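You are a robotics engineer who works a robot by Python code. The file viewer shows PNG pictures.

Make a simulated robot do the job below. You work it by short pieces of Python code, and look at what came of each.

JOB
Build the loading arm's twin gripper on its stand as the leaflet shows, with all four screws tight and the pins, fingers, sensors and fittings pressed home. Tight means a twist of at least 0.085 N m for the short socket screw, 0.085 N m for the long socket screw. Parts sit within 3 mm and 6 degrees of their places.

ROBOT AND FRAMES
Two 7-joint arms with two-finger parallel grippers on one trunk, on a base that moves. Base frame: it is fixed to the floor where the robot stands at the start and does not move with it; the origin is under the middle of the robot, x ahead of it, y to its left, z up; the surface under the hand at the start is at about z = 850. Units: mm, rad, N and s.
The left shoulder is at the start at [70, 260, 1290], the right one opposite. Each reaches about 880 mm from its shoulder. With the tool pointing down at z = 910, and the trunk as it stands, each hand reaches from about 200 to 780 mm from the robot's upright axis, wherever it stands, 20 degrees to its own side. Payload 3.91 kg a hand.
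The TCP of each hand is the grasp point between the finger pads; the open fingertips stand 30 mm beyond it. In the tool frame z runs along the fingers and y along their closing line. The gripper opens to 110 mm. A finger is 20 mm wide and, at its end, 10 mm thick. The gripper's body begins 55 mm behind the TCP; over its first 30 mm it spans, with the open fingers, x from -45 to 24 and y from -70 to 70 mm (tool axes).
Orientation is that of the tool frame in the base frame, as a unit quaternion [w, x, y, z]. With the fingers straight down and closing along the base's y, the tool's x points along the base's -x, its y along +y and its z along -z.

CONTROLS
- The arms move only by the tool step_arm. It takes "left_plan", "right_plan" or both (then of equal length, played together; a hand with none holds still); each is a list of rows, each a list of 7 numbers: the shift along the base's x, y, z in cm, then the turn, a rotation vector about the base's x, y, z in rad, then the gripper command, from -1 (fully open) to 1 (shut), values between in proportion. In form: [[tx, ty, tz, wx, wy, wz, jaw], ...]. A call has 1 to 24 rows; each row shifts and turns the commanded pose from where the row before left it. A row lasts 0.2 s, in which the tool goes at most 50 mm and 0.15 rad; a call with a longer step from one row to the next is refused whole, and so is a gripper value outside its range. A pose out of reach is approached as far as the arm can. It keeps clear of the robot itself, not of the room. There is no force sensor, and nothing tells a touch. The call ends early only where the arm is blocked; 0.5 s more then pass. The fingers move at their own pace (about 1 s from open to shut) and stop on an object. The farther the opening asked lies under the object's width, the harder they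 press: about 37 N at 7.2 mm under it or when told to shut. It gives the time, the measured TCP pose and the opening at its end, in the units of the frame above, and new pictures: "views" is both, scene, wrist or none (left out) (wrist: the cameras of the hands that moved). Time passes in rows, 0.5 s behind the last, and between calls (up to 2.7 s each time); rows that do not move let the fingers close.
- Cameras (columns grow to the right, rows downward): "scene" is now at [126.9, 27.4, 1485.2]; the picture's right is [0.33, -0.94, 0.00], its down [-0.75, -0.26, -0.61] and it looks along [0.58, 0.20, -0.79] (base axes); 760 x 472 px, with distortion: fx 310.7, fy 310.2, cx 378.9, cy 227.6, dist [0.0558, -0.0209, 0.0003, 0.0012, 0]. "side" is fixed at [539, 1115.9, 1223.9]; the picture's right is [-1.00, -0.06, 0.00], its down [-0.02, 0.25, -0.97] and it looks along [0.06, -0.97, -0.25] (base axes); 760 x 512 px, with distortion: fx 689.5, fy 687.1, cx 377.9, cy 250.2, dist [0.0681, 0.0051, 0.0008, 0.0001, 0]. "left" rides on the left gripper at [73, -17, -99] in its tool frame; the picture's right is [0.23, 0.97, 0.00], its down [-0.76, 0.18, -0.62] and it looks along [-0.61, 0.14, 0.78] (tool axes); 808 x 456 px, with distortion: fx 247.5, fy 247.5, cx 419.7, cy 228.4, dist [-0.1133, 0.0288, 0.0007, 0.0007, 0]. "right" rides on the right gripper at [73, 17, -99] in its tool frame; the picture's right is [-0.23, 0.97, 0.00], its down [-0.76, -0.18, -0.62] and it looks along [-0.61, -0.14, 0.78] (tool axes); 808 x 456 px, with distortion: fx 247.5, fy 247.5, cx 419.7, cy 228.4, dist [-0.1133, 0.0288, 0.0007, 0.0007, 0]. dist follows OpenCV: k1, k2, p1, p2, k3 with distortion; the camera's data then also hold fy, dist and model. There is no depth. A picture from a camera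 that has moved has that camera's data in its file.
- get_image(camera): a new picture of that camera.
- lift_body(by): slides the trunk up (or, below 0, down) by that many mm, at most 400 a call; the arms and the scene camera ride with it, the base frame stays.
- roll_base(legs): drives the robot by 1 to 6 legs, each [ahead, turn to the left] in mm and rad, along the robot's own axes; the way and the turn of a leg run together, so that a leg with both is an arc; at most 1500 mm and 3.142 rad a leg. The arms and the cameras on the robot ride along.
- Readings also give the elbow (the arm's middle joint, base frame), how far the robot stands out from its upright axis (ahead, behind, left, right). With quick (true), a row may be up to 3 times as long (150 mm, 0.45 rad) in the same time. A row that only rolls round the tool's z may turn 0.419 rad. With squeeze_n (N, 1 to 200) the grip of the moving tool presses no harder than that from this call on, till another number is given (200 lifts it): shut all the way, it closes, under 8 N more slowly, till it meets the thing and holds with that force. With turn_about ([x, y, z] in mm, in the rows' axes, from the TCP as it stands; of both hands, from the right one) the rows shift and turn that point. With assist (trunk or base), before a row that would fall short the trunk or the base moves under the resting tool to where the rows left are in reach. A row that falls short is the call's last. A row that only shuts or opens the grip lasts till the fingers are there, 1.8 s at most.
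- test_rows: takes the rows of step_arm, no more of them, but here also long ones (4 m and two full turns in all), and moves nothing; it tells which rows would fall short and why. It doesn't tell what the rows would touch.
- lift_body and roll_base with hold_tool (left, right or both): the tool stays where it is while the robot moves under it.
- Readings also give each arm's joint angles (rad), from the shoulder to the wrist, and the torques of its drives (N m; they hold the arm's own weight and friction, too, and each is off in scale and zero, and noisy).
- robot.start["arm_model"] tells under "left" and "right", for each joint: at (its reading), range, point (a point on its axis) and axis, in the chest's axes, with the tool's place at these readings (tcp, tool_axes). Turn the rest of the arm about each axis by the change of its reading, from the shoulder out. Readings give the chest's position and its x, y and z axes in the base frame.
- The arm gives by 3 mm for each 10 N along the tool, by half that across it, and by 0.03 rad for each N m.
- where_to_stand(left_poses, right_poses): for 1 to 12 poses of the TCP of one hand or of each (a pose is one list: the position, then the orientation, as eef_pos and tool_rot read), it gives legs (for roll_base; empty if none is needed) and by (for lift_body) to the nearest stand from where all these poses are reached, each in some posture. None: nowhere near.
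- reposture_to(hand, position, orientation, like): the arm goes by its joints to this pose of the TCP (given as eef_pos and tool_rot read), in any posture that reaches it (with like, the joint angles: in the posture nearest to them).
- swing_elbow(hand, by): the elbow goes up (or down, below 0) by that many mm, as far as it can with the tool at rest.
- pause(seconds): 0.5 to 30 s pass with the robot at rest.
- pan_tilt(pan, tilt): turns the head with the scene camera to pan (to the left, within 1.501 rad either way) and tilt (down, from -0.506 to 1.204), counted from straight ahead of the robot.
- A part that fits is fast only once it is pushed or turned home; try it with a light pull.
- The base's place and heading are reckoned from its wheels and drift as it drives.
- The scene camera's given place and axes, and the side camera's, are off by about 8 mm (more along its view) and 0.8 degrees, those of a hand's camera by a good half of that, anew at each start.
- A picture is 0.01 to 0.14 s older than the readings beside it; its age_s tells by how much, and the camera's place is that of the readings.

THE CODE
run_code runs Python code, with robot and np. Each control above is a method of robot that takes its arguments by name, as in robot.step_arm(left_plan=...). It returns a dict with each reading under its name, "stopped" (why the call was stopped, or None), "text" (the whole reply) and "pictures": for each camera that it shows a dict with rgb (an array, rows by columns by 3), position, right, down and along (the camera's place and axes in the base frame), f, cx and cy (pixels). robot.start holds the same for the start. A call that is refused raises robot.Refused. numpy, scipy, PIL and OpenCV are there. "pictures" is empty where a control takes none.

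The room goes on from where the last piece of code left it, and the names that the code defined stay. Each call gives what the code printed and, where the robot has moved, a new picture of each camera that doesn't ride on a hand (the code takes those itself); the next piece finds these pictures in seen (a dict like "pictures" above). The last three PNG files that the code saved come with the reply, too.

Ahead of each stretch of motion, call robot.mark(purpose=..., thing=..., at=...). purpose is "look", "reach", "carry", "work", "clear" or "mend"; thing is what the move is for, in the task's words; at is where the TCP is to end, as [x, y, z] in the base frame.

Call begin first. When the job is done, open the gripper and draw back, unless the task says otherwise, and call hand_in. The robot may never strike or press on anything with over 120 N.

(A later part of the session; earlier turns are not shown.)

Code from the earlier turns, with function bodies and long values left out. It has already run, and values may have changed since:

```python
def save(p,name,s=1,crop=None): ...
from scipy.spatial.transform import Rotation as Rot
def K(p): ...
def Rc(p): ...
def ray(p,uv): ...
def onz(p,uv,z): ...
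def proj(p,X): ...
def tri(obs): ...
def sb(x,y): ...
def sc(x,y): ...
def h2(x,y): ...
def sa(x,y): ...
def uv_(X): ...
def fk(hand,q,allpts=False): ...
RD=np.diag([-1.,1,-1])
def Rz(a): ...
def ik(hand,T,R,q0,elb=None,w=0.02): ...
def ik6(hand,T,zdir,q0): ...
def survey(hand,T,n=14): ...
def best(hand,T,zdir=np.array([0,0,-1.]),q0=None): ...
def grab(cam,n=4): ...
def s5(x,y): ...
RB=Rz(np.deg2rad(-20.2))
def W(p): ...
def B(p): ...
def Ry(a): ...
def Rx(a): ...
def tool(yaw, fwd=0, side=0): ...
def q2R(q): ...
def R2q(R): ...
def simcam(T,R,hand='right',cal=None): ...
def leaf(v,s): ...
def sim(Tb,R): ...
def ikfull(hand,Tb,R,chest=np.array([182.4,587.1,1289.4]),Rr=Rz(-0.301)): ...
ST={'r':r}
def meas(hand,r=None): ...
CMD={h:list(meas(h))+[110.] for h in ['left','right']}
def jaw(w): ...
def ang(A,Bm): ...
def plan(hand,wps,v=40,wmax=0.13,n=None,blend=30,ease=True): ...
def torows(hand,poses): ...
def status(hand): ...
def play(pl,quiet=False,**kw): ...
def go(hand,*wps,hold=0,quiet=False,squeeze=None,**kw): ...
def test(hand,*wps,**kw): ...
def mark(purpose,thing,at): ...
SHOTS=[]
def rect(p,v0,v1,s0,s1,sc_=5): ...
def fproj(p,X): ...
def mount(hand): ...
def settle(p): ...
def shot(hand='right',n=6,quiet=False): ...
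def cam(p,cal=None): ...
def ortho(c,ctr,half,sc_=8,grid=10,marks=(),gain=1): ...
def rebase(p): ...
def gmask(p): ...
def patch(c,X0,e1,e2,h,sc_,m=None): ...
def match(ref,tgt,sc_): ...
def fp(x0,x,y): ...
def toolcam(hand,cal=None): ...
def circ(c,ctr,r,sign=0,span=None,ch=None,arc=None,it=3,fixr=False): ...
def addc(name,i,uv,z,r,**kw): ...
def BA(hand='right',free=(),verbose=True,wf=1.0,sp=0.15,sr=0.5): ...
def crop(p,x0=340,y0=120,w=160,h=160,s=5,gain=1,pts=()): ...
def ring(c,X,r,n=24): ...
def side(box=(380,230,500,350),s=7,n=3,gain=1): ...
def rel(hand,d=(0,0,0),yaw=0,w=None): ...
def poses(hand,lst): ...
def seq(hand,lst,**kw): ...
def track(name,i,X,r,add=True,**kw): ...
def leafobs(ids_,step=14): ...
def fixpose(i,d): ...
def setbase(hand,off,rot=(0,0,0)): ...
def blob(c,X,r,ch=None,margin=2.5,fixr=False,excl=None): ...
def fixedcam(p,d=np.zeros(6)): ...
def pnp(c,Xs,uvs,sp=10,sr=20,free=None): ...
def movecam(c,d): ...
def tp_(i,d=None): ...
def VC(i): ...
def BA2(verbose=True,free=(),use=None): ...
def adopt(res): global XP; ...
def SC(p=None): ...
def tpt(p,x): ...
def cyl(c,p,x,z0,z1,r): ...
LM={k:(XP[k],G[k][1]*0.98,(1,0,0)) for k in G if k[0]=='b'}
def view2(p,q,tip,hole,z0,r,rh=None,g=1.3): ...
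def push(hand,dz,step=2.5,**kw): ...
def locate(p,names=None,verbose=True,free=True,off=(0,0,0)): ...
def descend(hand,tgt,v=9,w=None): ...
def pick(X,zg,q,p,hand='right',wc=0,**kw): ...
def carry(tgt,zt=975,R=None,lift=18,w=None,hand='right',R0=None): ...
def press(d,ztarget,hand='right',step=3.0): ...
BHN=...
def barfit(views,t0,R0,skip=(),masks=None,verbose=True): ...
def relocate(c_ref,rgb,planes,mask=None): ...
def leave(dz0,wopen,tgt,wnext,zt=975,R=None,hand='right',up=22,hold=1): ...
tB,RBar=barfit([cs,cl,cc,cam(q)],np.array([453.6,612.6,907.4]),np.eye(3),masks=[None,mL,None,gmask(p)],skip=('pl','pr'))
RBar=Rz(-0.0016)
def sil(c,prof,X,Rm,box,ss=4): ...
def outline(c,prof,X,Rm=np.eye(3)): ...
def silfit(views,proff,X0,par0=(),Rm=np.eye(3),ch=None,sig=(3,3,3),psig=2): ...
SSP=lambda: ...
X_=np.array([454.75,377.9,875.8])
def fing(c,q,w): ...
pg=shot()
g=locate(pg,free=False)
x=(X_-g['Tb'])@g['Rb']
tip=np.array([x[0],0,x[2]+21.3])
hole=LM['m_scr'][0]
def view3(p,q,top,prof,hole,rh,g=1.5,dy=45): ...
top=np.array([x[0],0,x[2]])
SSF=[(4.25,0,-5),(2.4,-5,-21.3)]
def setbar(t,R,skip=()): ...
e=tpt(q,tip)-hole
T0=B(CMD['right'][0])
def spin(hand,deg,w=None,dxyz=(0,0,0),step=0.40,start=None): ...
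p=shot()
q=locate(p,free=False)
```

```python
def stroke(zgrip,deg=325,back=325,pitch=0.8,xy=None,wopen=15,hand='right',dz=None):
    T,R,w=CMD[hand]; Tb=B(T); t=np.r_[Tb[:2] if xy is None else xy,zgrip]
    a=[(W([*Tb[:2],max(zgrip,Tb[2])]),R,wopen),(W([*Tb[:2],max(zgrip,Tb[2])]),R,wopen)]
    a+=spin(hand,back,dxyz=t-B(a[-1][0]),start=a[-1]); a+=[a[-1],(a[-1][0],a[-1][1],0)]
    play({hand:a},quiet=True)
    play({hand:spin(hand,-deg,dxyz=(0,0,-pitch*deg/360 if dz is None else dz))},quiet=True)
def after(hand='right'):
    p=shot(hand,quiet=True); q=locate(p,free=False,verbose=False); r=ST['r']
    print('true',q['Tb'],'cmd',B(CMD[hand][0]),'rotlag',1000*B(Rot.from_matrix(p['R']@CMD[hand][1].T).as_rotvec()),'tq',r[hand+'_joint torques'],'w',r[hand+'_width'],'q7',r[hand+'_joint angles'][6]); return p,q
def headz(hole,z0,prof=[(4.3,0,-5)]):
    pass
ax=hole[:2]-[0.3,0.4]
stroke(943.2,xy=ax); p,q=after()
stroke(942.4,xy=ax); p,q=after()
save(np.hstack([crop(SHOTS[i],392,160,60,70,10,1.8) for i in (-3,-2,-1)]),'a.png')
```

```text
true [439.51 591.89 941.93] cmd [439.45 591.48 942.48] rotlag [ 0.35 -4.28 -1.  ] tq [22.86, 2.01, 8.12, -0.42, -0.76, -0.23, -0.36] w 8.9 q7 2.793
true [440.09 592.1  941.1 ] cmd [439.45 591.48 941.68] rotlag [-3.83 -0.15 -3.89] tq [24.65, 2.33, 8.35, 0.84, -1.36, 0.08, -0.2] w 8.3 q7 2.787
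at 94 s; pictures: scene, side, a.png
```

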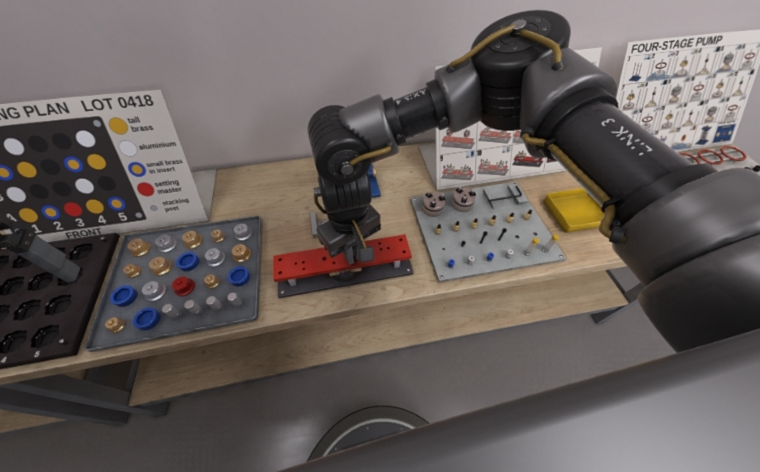

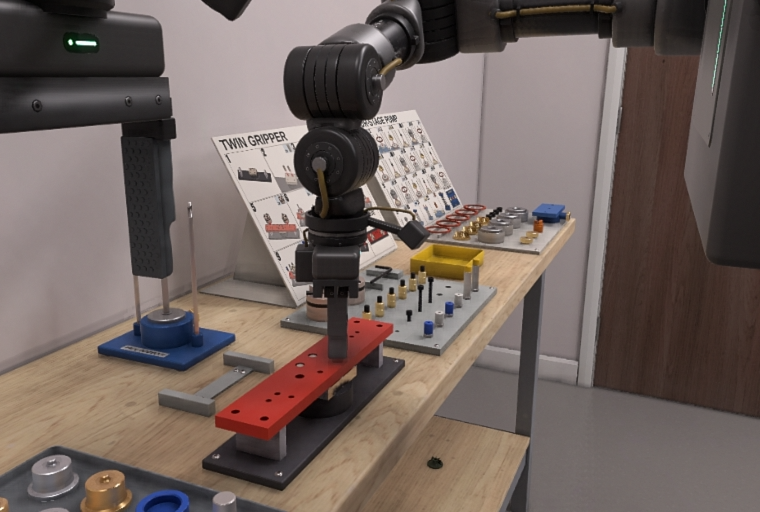

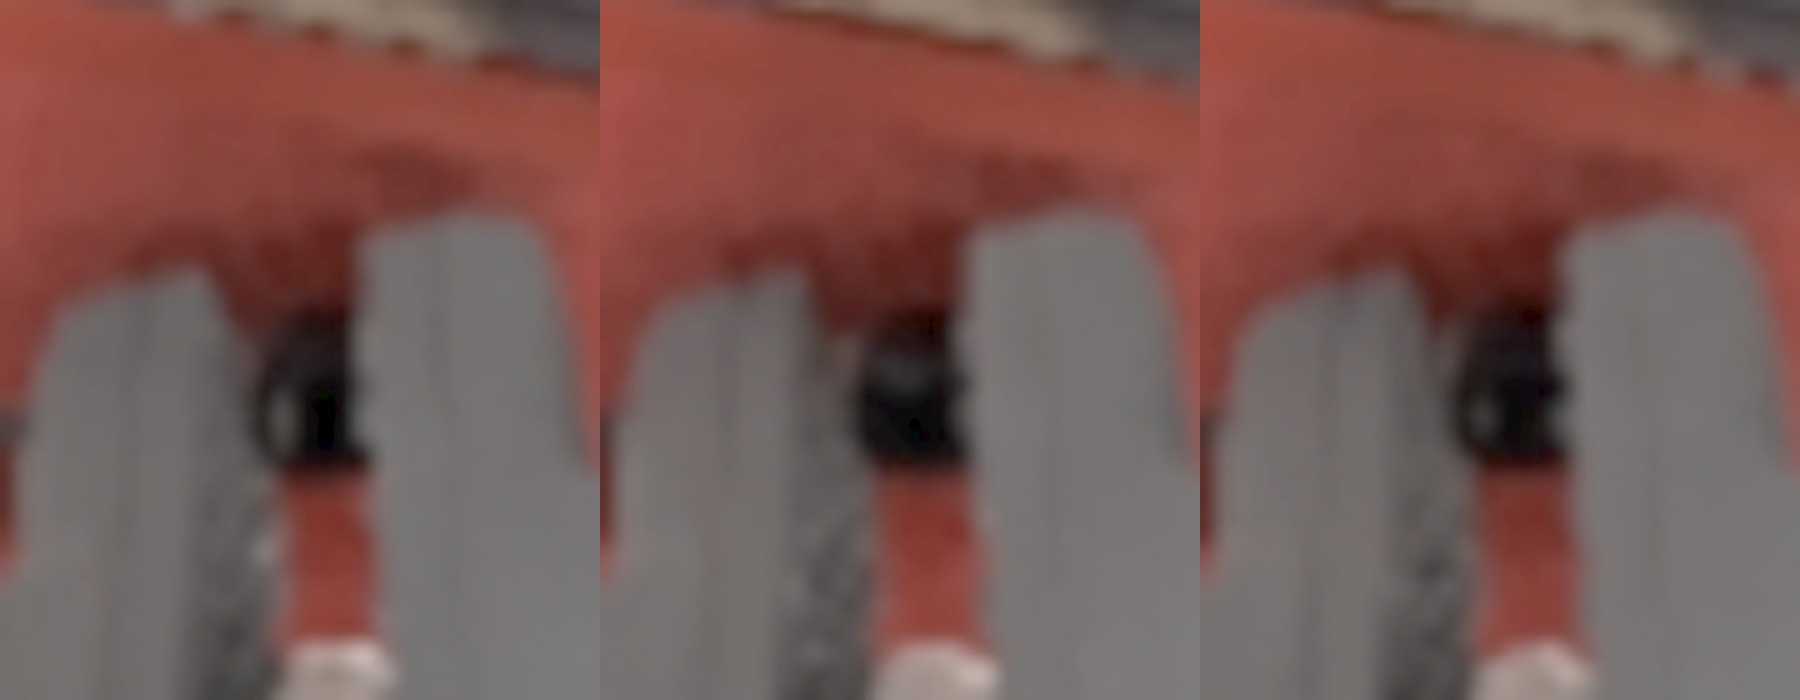

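```python
def unwind(zgrip,back=325,xy=None,wopen=15,hand='right'):
    T,R,w=CMD[hand]; Tb=B(T); t=np.r_[Tb[:2] if xy is None else xy,zgrip]
    a=[(W([*Tb[:2],max(zgrip,Tb[2])]),R,wopen)]*2
    a+=spin(hand,back,dxyz=t-B(a[-1][0]),start=a[-1]); play({hand:a},quiet=True)
def wind(zgrip,deg=325,dz=-0.72,hand='right',xy=None):
    T,R,w=CMD[hand]; Tb=B(T); t=W([*(Tb[:2] if xy is None else xy),zgrip]); a=[(t,R,w)] if np.linalg.norm(t-T)>0.25 else []
    t=t if a else T
    a+=[(t,R,0)]; a+=spin(hand,-deg,dxyz=(0,0,dz),start=a[-1]); play({hand:a},quiet=True)
def headtop(hole,z0,hand='right'):
    p=shot(hand,quiet=True); q=locate(p,verbose=False); c=cam(q)
    d=hole[:2]-c['position'][:2]; a0=np.degrees(np.arctan2(d[1],d[0]))
    X_,r_,e=circ(c,(hole[0],hole[1],z0),4.3,sign=1,ch=(1,0,0),arc=(a0-50,a0+50),fixr=True,span=1.8)
    u=d/np.linalg.norm(d); s=(X_[:2]-hole[:2])@u; z=z0+s*(c['position'][2]-z0)/(np.linalg.norm(d)+4.3)
    print('open: true',q['Tb'],'true-cmd',q['Tb']-B(CMD[hand][0]),'head top %.2f (gap %.2f) lateral %.2f'%(z,z-5-hole[2],np.cross(np.r_[u,0],X_-hole)[2]),'tq7',ST['r'][hand+'_joint torques'][6],'lag %.1f'%(1000*Rot.from_matrix(p['R']@CMD[hand][1].T).as_rotvec()[2]))
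    return z,p,q
zt=916.0; ims=[]
for k in range(3):
    unwind(max(zt+25.9,938.6),xy=ax); zt,p,q=headtop(hole,zt); ims.append(crop(p,392,160,60,70,8,1.6,[ring(cam(q),(*hole[:2],zt),4.3)]))
    wind(B(CMD['right'][0])[2]); after(); zt-=0.72
save(np.hstack(ims),'a.png')
```

```text
open: true [439.83 591.1  942.25] true-cmd [ 0.38 -0.38  0.35] head top 915.67 (gap 3.10) lateral -0.82 tq7 -0.24 lag 7.1
true [438.98 591.57 941.4 ] cmd [439.45 591.48 941.18] rotlag [-2.02  1.4  -1.92] tq [25.45, 2.12, 9.27, -0.08, -0.23, -0.47, -0.17] w 7.5 q7 2.789
open: true [439.5  590.65 942.57] true-cmd [ 0.05 -0.84  1.71] head top 914.62 (gap 2.05) lateral -0.53 tq7 -0.21 lag 6.9
true [439.9  592.08 941.96] cmd [439.45 591.48 940.13] rotlag [-7.31  4.17 -4.75] tq [23.36, 2.26, 8.45, 0.17, -0.97, -0.12, -0.15] w 7.6 q7 2.773
open: true [439.8  591.24 942.8 ] true-cmd [ 0.35 -0.24  2.99] head top 913.42 (gap 0.85) lateral 0.07 tq7 -0.27 lag 3.5
true [440.22 591.16 943.67] cmd [439.45 591.48 939.08] rotlag [-6.32  4.21 -0.86] tq [21.37, 0.74, 8.27, 0.34, 0.16, -0.2, -0.16] w 0.0 q7 2.78
at 119 s; pictures: scene, side, a.png
```

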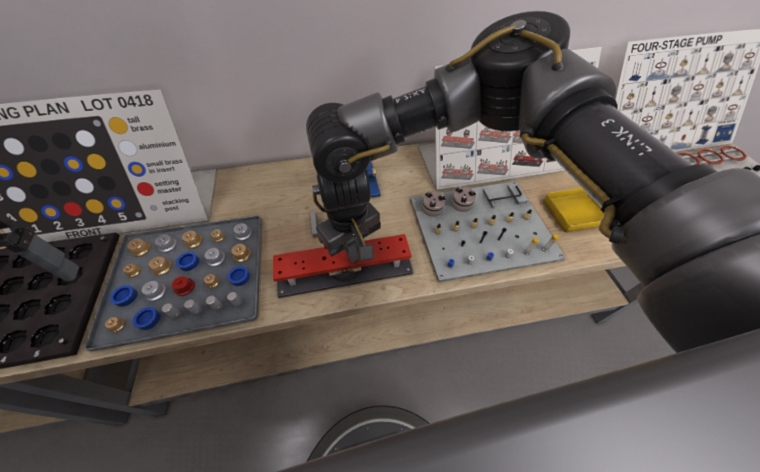

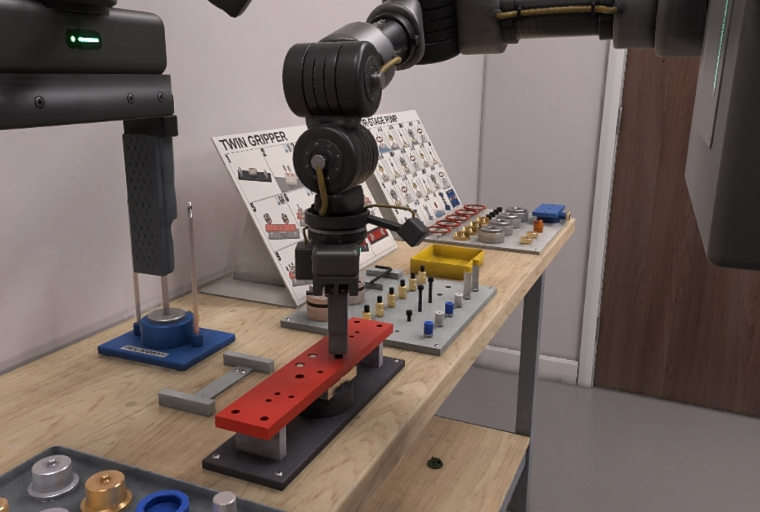

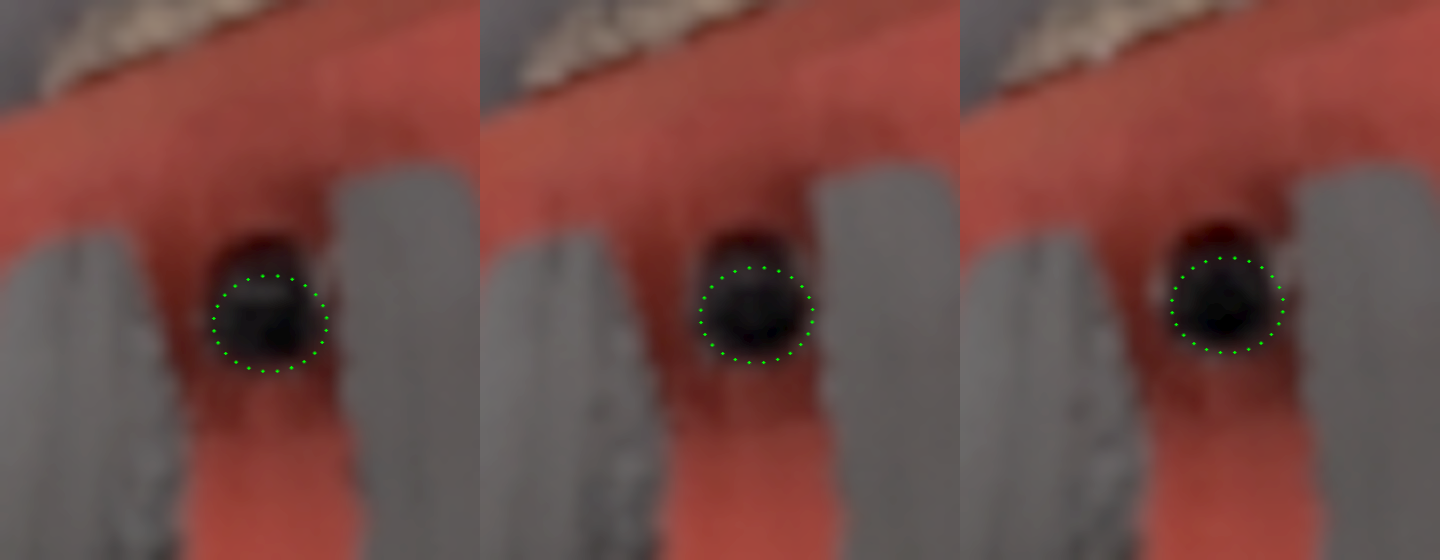

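```python
CMD['right'][0]=W((439.3,590.79,943.2))
def unwind(tgt,back=325,wopen=15,hand='right',dz0=0):
    T,R,w=CMD[hand]; T=T+[0,0,dz0]; a=[(T,R,wopen)]*2
    a+=spin(hand,back,start=a[-1])
    if tgt is not None: a+=[(W(tgt),a[-1][1],wopen)]
    play({hand:a},quiet=True)
def wind(deg=325,d=None,hand='right',step=0.40):
    T,R,w=CMD[hand]; a=[]
    if d is not None and np.linalg.norm(d)>0.3: T=T+W(d); a=[(T,R,w)]
    a+=[(T,R,0)]; a+=spin(hand,-deg,start=a[-1],step=step); play({hand:a},quiet=True)
mark('mend','first short socket screw',(439.5,591.5,939))
unwind((439.4,591.5,939.0),dz0=1.0); zt,p,q=headtop(hole,913.4)
save(crop(p,392,160,60,70,8,1.6,[ring(cam(q),(*hole[:2],zt),4.3)]),'a.png')
```

```text
open: true [439.51 591.9  937.68] true-cmd [ 0.11  0.4  -1.32] head top 913.07 (gap 0.49) lateral -0.54 tq7 -0.15 lag 5.6
at 123 s; pictures: scene, side, a.png
```

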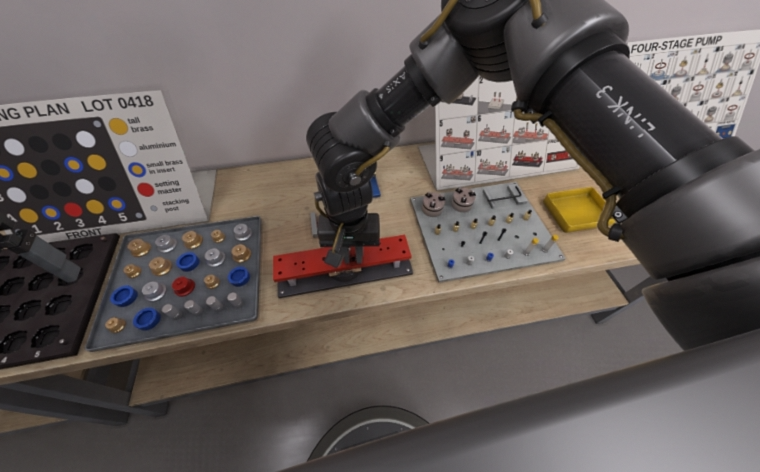

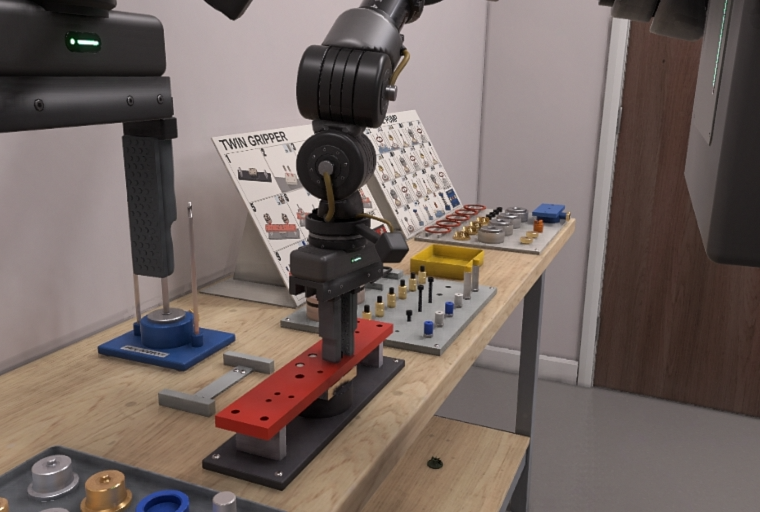

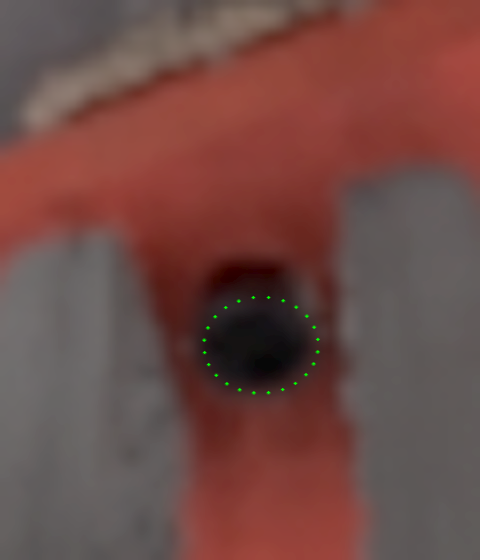

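```python
mark('work','first short socket screw',(439.5,591.5,939))
wind(160,d=(0,0,1.0)); p1,q=after()
play({'right':spin('right',-160)},quiet=True); p2,q=after()
save(np.hstack([crop(x_,392,160,60,70,10,1.8) for x_ in (p1,p2)]),'a.png')
```

```text
true [439.97 591.34 939.37] cmd [439.4 591.5 940. ] rotlag [4.88 0.87 1.98] tq [22.34, 1.95, 8.69, -0.58, 0.12, -0.36, -0.01] w 7.6 q7 -0.101
true [439.61 591.79 939.71] cmd [439.4 591.5 940. ] rotlag [-1.86  5.69  4.94] tq [20.78, 0.84, 8.56, 0.73, 0.15, -0.3, -0.12] w 8.4 q7 2.683
at 127 s; pictures: scene, side, a.png
```

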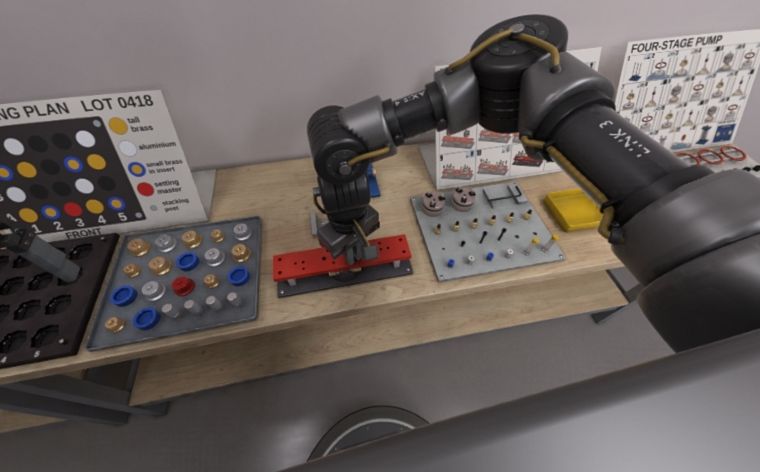

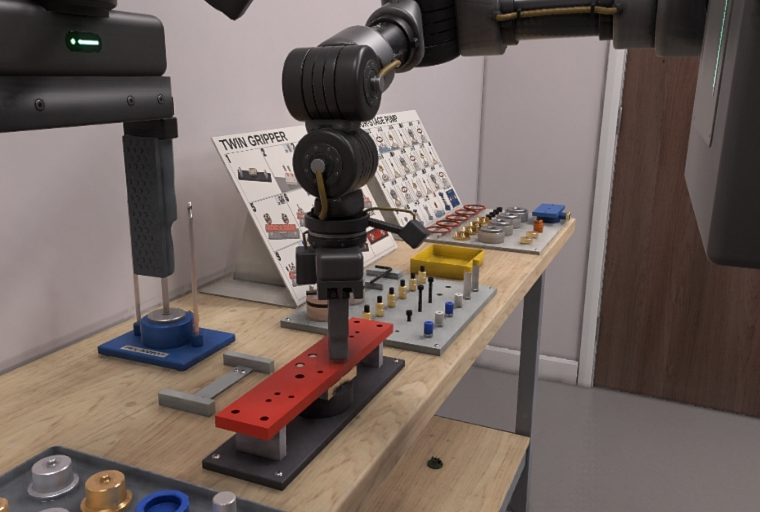

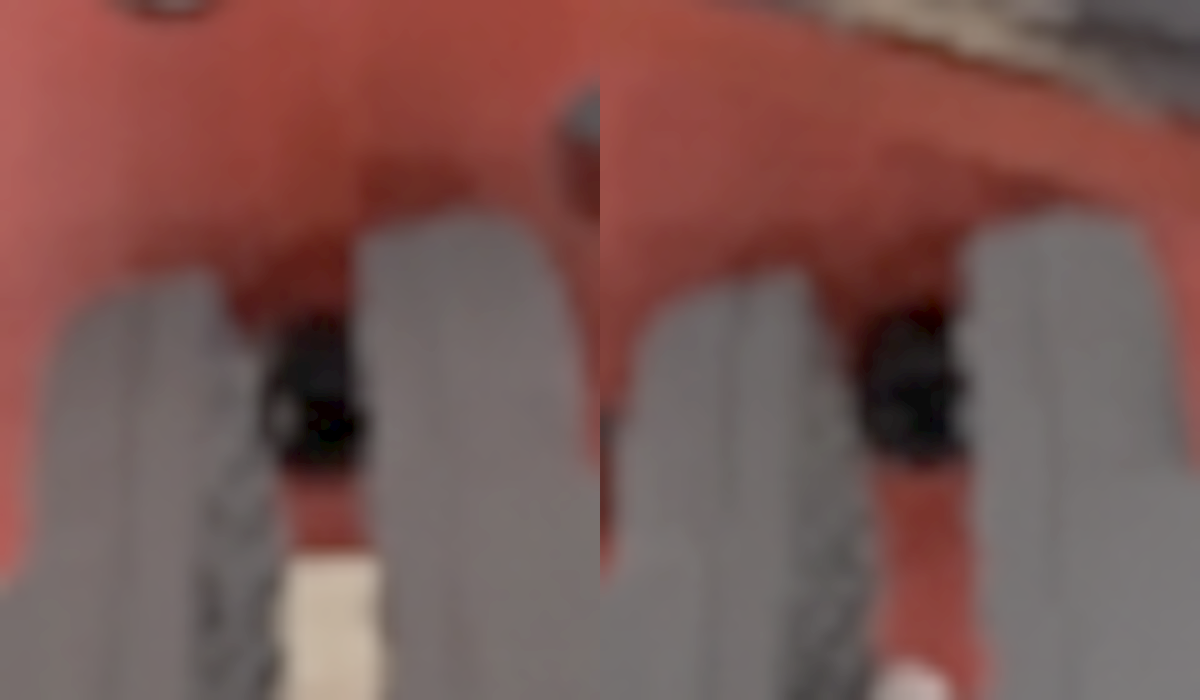

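```python
unwind((439.4,591.5,939.3),back=130); zt,p,q=headtop(hole,912.8)
def probe(n,deg,hand='right'):
    for k in range(n):
        play({hand:spin(hand,-deg,step=0.14)},quiet=True); r=ST['r']; pp=grab(hand,1); pp['hand']=hand; settle(pp)
        print('  %3d w %.1f tq7 %.2f lag %.1f %.1f'%(deg*(k+1),r[hand+'_width'],r[hand+'_joint torques'][6],1000*Rot.from_matrix(meas(hand)[1]@CMD[hand][1].T).as_rotvec()[2],1000*Rot.from_matrix(pp['R']@CMD[hand][1].T).as_rotvec()[2]))
seq('right',[(None,None,0)]); after()
probe(6,12)
```

```text
open: true [439.51 591.58 939.26] true-cmd [ 0.11  0.08 -0.04] head top 913.56 (gap 0.98) lateral 0.58 tq7 -0.23 lag 7.2
right B=[438.81 591.61 939.2 ] err=[-0.59  0.11 -0.1 ] rot=[ 4.   -1.99  5.62] w=8.5 q=[ 1.74  0.01 -2.19  1.74 -0.94  0.07  0.52]
true [439.85 591.18 938.96] cmd [439.4 591.5 939.3] rotlag [ 2.68 -1.03  6.63] tq [22.33, 1.91, 7.27, -0.28, -0.03, -0.29, -0.18] w 8.5 q7 0.522
   12 w 8.6 tq7 -0.17 lag 4.3 4.0
   24 w 8.7 tq7 -0.15 lag 6.1 6.2
   36 w 7.7 tq7 -0.04 lag 4.5 3.2
   48 w 8.2 tq7 -0.04 lag 11.0 11.9
   60 w 8.7 tq7 -0.18 lag 6.7 6.6
   72 w 8.8 tq7 -0.22 lag 3.2 3.4
at 135 s; pictures: scene, side
```

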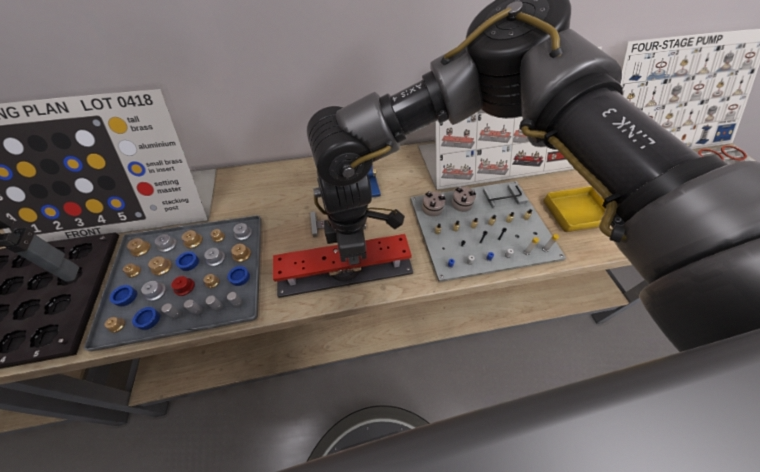

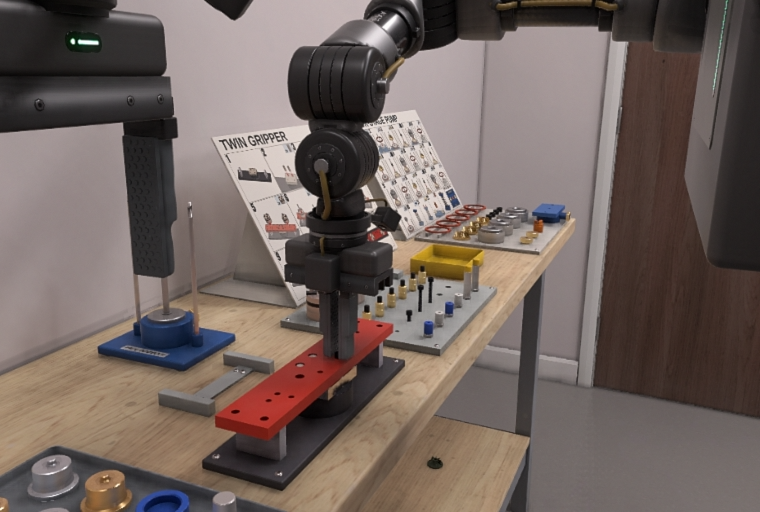

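```python
def yawof(R): M=RB.T@R@RD.T; return np.degrees(np.arctan2(M[1,0],M[0,0]))
def yawnow(hand='right'):
    y=yawof(CMD[hand][1]); return y-360 if y>5 else y
def travel(pre,tgt,yaw,zt,w0,w1,hand='right',R=None,soft=True):
    """after the rows in pre, rise to zt, cross and sink to tgt, turning evenly to yaw"""
    keep=CMD[hand]
    if pre: CMD[hand]=list(pre[-1])
    T0=B(CMD[hand][0]); R0=CMD[hand][1]; tgt=np.array(tgt,float); y0=yawnow(hand); dy=np.deg2rad(yaw-y0); R1=tool(yaw) if R is None else R
    dxy=np.r_[(tgt-T0)[:2],0]; L=np.linalg.norm(dxy); e=dxy/max(L,1e-6); a=min(45,L/3); zt=max(zt,T0[2],tgt[2]); P_=[T0]
    if zt-T0[2]>15: P_.append(np.r_[T0[:2]+e[:2]*2,T0[2]+(zt-T0[2])*0.7])
    P_+=[np.r_[T0[:2]+e[:2]*a,zt],np.r_[tgt[:2]-e[:2]*a,zt]]
    if zt-tgt[2]>15: P_.append(np.r_[tgt[:2]-e[:2]*2,tgt[2]+(zt-tgt[2])*0.65])
    P_=np.array(P_+[tgt]); s=np.r_[0,np.cumsum(np.linalg.norm(np.diff(P_,axis=0),axis=1)+1e-6)]
    fix=Rot.from_matrix(R1@(Rz(dy)@R0).T).as_rotvec()
    N=int(np.ceil(max(s[-1]/40,(abs(dy)+np.linalg.norm(fix))/0.14)+1)); tt=np.arange(1,N+1.); f=(tt-0.5)/(N-1); f[-1]=1
    if soft: f=np.r_[f[:-1],1-0.12/(N-1),1]
    pl=[(W([np.interp(x*s[-1],s,P_[:,j]) for j in range(3)]),Rot.from_rotvec(fix*x).as_matrix()@Rz(dy*x)@R0,w0 if x<0.2 else w1) for x in f]
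    CMD[hand]=keep
    return play({hand:pre+pl})
def leave(dz0,wopen,tgt,wnext,zt=975,yaw=-90,hand='right',up=22,hold=1):
    T0=B(CMD[hand][0])+[0,0,dz0]
    pre=poses(hand,[(T0,None,wopen)]+[(None,None,wopen)]*hold+[(T0+[0,0,up*0.35],None,wopen),(T0+[0,0,up],None,wopen)])
    return travel(pre,tgt,yaw,zt,wopen,wnext,hand,soft=False)
def carry(tgt,zt=975,yaw=-90,lift=18,hand='right',R=None):
    T0=B(CMD[hand][0]); w=CMD[hand][2]
    return travel(poses(hand,[(T0+[0,0,lift*s],None,w) for s in (0.25,0.6,1)]),tgt,yaw,zt,w,w,hand,R=R)
print(yawnow())
mark('reach','second short socket screw',(454.7,331.8,901))
leave(0,16,(455.2,331.7,922),18,zt=968)
p=shot(); LM['t_ss1']=(np.array([454.7,377.8,860.3]),2.9,None); q=locate(p)
cs=SC(); hr=LM['m_scl'][0]*0+tB+RBar@[-14,-21,0]
r_=silfit([cs],lambda rh,hh:[(rh,0,-hh)],hr+[0,0,5.3],(4.3,5.3),ch=(1,0,0),sig=(3,0.05,3)); print(r_)
Xs,_,e=silfit([cam(q)],SSP,(454.7,331.8,875.8),sig=(3,3,0.05)); print(Xs,e)
u=fproj(cs,hr); save(np.hstack([crop(cs,int(u[0])-25,int(u[1])-25,50,40,16,1.6,[ring(cs,hr,4.3,10),ring(cs,hr+[0,0,5],4.3,10)]),crop(p,392,145,60,64,10,1.3,outline(cam(q),SSP(),Xs))]),'a.png')
```

```text
-272.0
right B=[454.41 332.88 923.2 ] err=[-0.79  1.18  1.2 ] rot=[1.79 6.07 7.14] w=18.3 q=[ 1.66  0.69 -2.16  1.88 -1.04 -0.08 -1.95]
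shot 46 right [455.08 333.91 923.1 ] err [-0.12  2.21  1.1 ] rot [1.34 5.79 7.91]
  true [455.27 333.15 922.69] true-cmd [0.07 1.45 0.69] corr [ 0.19 -0.77 -0.41 -0.17 -0.29 -1.1 ] n 3 ['blue1', 'white1', 't_ss1'] rms 0.20
(array([439.01, 591.88, 913.13]), array([4.28, 5.36]), np.float64(20.73053465504848))
[454.68 331.71 876.05] 10.338124445317083
at 141 s; pictures: scene, side, a.png
```

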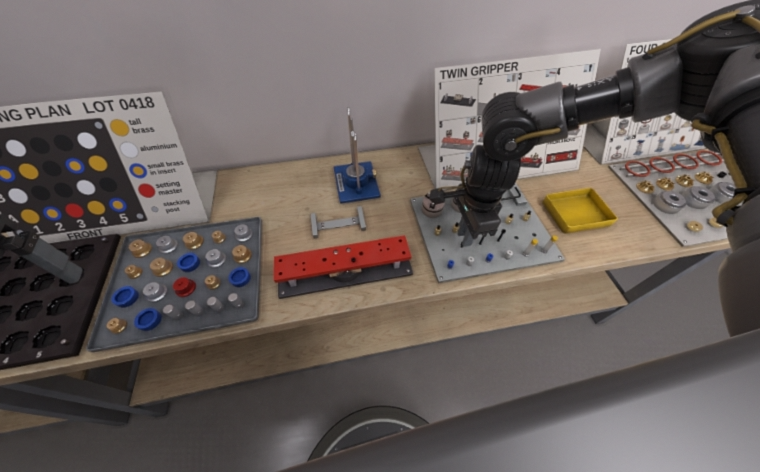

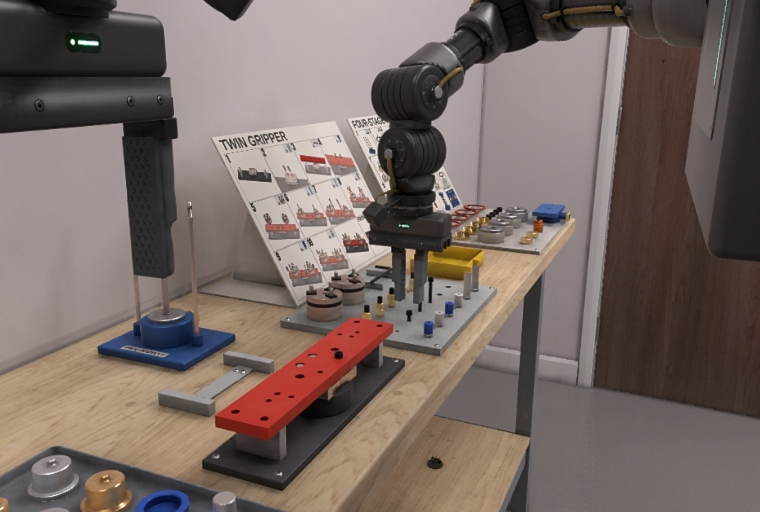

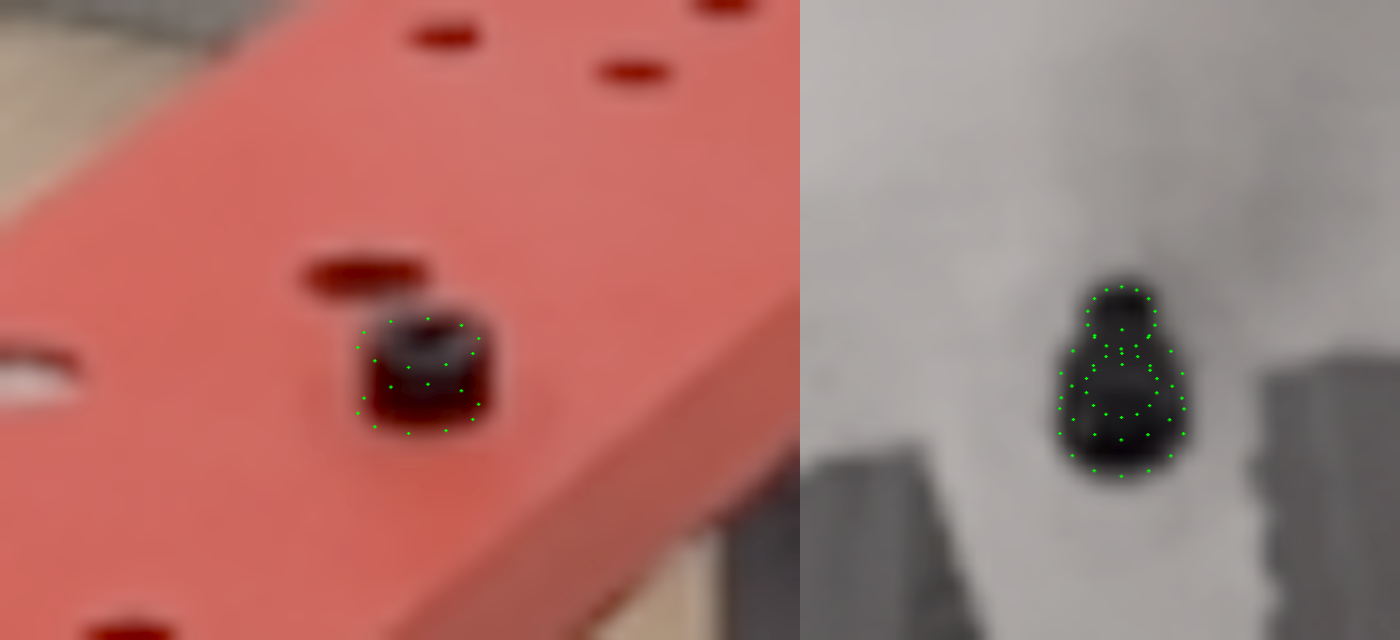

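```python
setbase('right',(0,0,0),(1.2,4.5,5))
def grip(X,zg,q,p,hand='right',w=None,R=None,k=(0.8,0.8,0.6),dx=(0,0)):
    off=q['Tb']-B(p['cmd'][0]); tgt=np.array([X[0]+dx[0]-k[0]*off[0],X[1]+dx[1]-k[1]*off[1],zg-k[2]*off[2]])
    R=tool(yawnow(hand).round()) if R is None else R
    seq(hand,[(t,R,w) for t,_,_ in descend(hand,tgt)]+[(None,None,None),(None,None,0)],quiet=True)
    p=shot(hand,quiet=True); g=locate(p,free=False); x=(np.array(X)-g['Tb'])@g['Rb']; print('  part in tool',x,'w',p['w']); return p,g,x
X_=np.array([454.7,331.75,875.8])
pg,g,x=grip(X_,901.3,q,p,w=16)
top=np.array([x[0],0,x[2]]); SSF=[(4.25,0,-5.2),(2.4,-5.2,-22)]; tip=top+[0,0,22]; hole=np.array([439.55,633.6,907.57])
mark('carry','second short socket screw',(hole[0],hole[1],940))
carry((hole[0]-0.3,hole[1]-tip[0]-0.9,hole[2]+tip[2]+6),zt=980)
LM.pop('m_scl'); p=shot(); q=locate(p); print('tip-hole',tpt(q,tip)-hole)
save(view3(p,q,top,SSF,hole,3.25),'a.png')
```

```text
true [455.38 331.75 900.76] true-cmd [ 0.73  1.16 -0.13] corr [ 0.34  0.23 -0.28 -0.08 -0.06 -0.06] n 3 ['blue1', 'white1', 't_ss1'] rms 0.14
  part in tool [-0.01 -0.73 24.96] w 8.3
right B=[439.22 635.66 960.8 ] err=[-0.03  2.95  0.27] rot=[ 3.28 -2.29 -2.85] w=8.3 q=[ 1.68 -0.03 -1.97  1.64 -1.15  0.08 -1.42]
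shot 48 right [438.94 634.47 960.95] err [-0.31  1.76  0.42] rot [ 4.   -3.57 -2.19]
  true [439.59 634.03 961.08] true-cmd [0.34 1.32 0.55] corr [ 0.65 -0.44  0.13  0.67  0.08 -0.82] n 6 ['m_cl_a', 'm_cl', 'm_cl_b', 'm_sl', 'm_pl', 'm_pr'] rms 0.20
tip-hole [0.2  0.64 6.55]
at 146 s; pictures: scene, side, a.png
```

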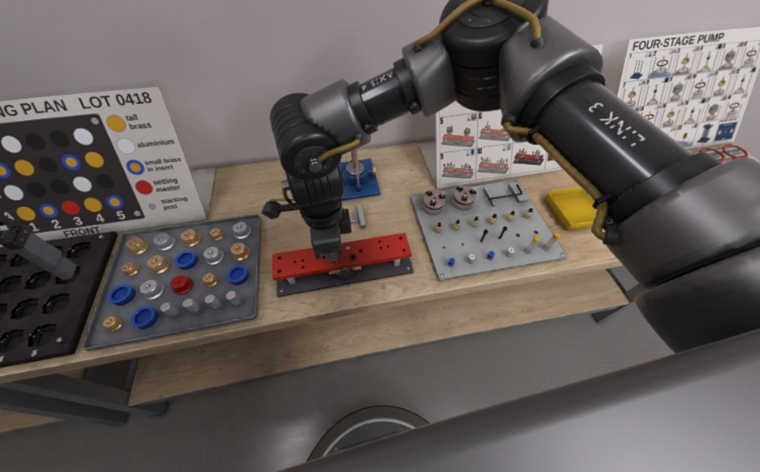

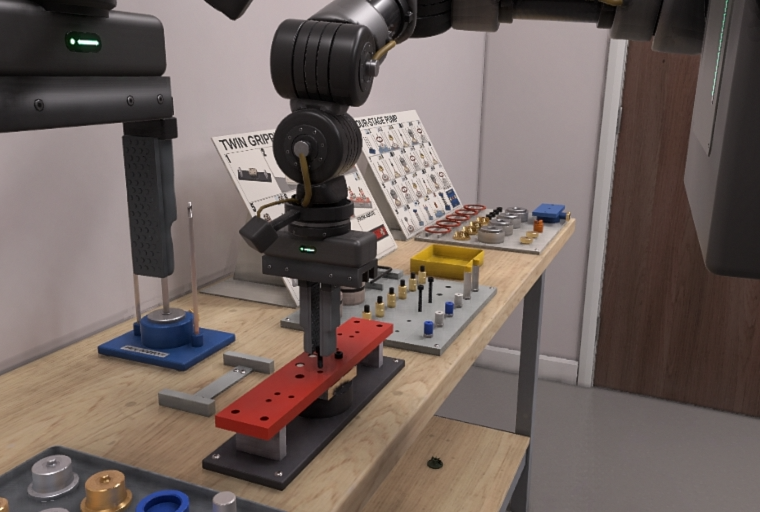

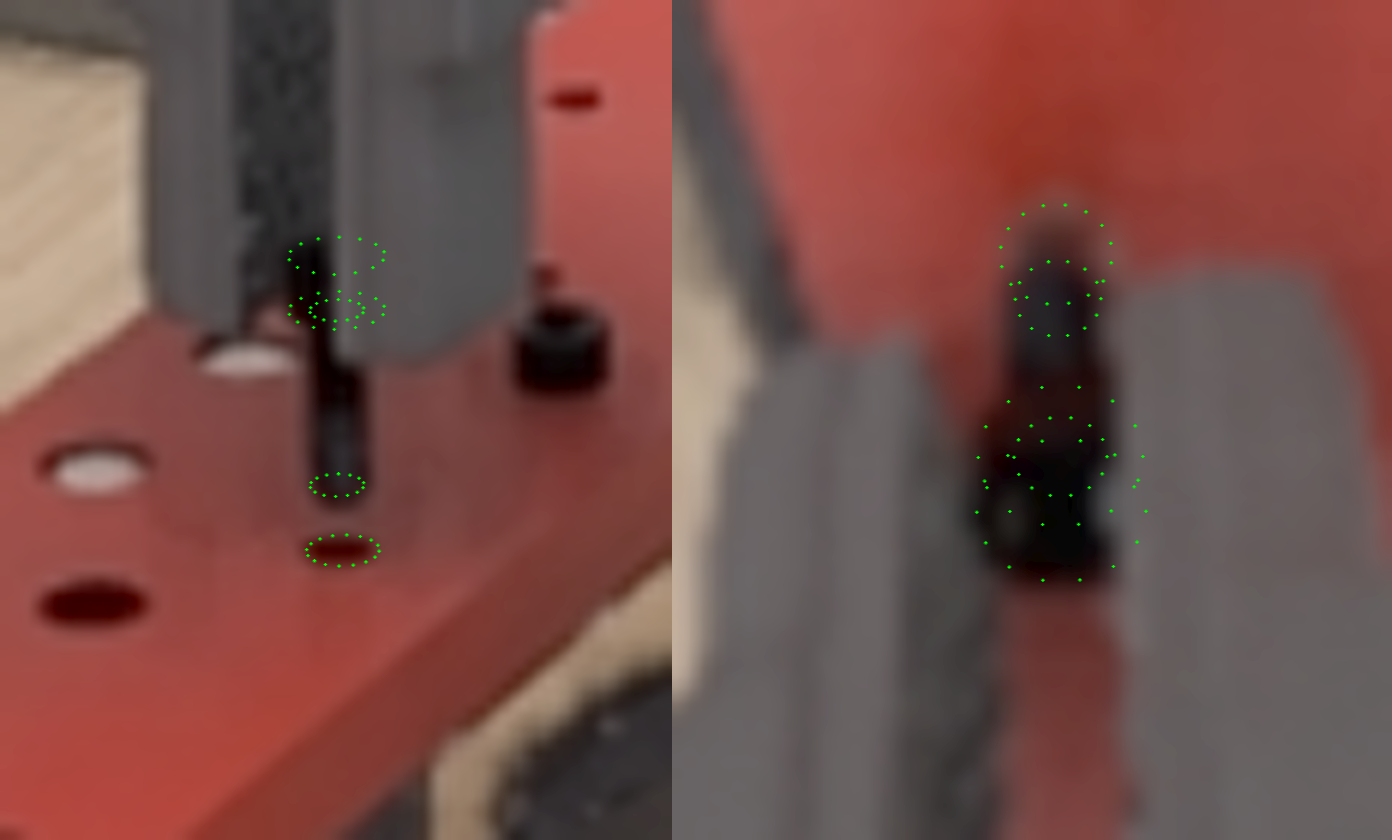

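```python
e=tpt(q,tip)-hole; T0=B(CMD['right'][0]); R0_=CMD['right'][1]; off=q['Tb']-T0
mark('work','second short socket screw',(hole[0],hole[1],939))
dzs=(2.5,5.5,8.5,11.5,14.5,17.5,20)
seq('right',[(T0+[-e[0],-e[1]*0.8,-dz],Rz(np.deg2rad(7*(k+1)))@R0_,None) for k,dz in enumerate(dzs)],quiet=True)
p,q=after(); print('gap',tpt(q,top)[2]-5.2-hole[2]); zt=tpt(q,top)[2]
play({'right':spin('right',-285)},quiet=True); p,q=after(); print('gap',tpt(q,top)[2]-5.2-hole[2]); zt=tpt(q,top)[2]
ax=hole[:2]-[0.3,0.9]
for k in range(3):
    z=max(zt+25.0,938.8); unwind((*ax,z),back=285,dz0=max(0,z-B(CMD['right'][0])[2])); zt,p,q=headtop(hole,zt)
    wind(285); after(); zt-=0.9
```

```text
true [439.5  633.63 942.46] cmd [439.05 632.2  940.53] rotlag [ 1.65 -1.17 -0.94] tq [19.98, 1.82, 6.27, -0.1, 0.35, -0.02, -0.46] w 8.2 q7 -2.244
gap 4.731540504412578
true [439.31 633.39 941.63] cmd [439.05 632.2  940.53] rotlag [ 1.03 -2.07 -3.54] tq [19.94, 1.36, 6.28, 0.1, -0.28, -0.05, -0.16] w 8.1 q7 2.648
gap 3.8967477635260366
open: true [440.12 632.8  940.95] true-cmd [ 0.87  0.1  -0.72] head top 917.15 (gap 4.58) lateral 0.02 tq7 -0.28 lag -4.0
true [440.08 633.91 940.73] cmd [439.25 632.7  941.67] rotlag [ 2.73  0.87 -4.95] tq [21.86, 1.06, 8.85, 0.82, -0.59, -0.2, -0.23] w 8.5 q7 2.644
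open: true [440.08 633.04 941.84] true-cmd [0.83 0.34 0.6 ] head top 916.83 (gap 4.26) lateral -0.08 tq7 -0.09 lag -5.1
true [439.88 633.83 940.56] cmd [439.25 632.7  941.25] rotlag [ 1.3  -0.88 -6.69] tq [24.08, 1.25, 7.79, 1.2, -0.5, -0.26, -0.25] w 8.4 q7 2.632
open: true [440.07 633.23 940.15] true-cmd [ 0.82  0.53 -0.79] head top 915.67 (gap 3.10) lateral 0.14 tq7 -0.19 lag 3.6
true [439.55 633.5  940.29] cmd [439.25 632.7  940.93] rotlag [ 2.95  0.87 -3.14] tq [23.46, 1.8, 9.09, -0.01, -0.63, -0.14, -0.14] w 8.8 q7 2.634
at 174 s; pictures: scene, side
```

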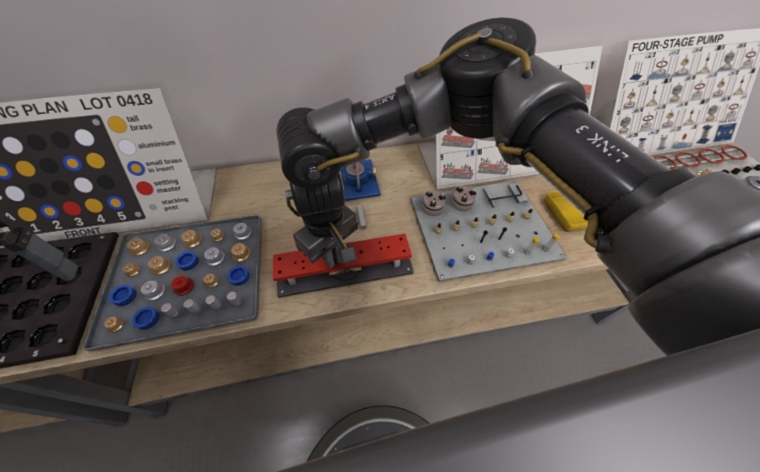

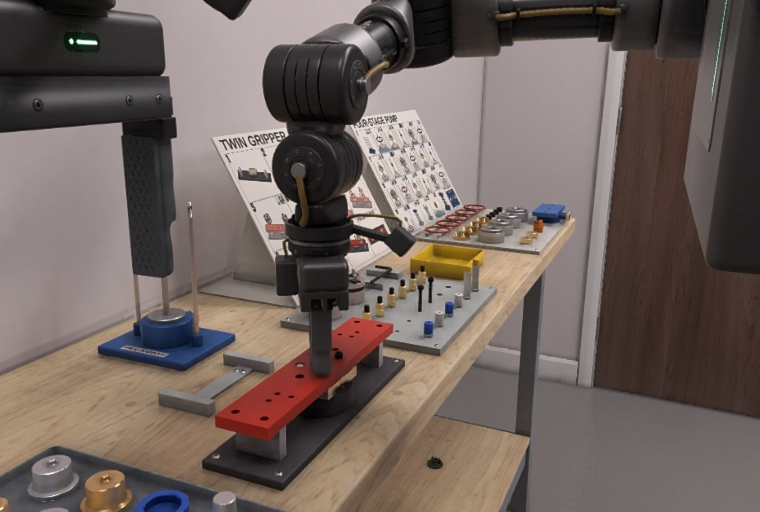

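```python
ax=hole[:2]-[0.6,0.7]
for k in range(2):
    z=max(zt+25.0,939.0); unwind((*ax,z),back=285); zt,p,q=headtop(hole,zt)
    wind(285); after(); zt-=0.8
unwind((*ax,939.0),back=285); zt,p,q=headtop(hole,zt)
cs=SC(); u=fproj(cs,hole); save(np.hstack([crop(cs,int(u[0])-25,int(u[1])-25,60,40,16,1.6),crop(p,392,155,60,64,10,1.5)]),'a.png')
```

```text
open: true [438.58 633.17 939.17] true-cmd [-0.37  0.27 -0.6 ] head top 915.72 (gap 3.15) lateral -0.28 tq7 -0.29 lag -2.5
true [439.19 633.33 938.22] cmd [438.95 632.9  939.77] rotlag [-3.92  8.64 -8.25] tq [26.01, 2.65, 9.94, -0.91, -0.03, -0.92, -0.31] w 8.3 q7 2.637
open: true [440.54 633.65 939.29] true-cmd [ 1.59  0.75 -0.63] head top 914.29 (gap 1.72) lateral -0.34 tq7 -0.24 lag 0.3
true [440.16 634.01 938.86] cmd [438.95 632.9  939.92] rotlag [ 1.76  0.32 -1.42] tq [22.25, 1.75, 7.78, 1.18, -0.59, 0.12, -0.06] w 8.6 q7 2.639
open: true [440.19 633.7  938.57] true-cmd [ 1.24  0.8  -0.43] head top 913.30 (gap 0.73) lateral -0.64 tq7 -0.15 lag -0.9
at 194 s; pictures: scene, side, a.png
```

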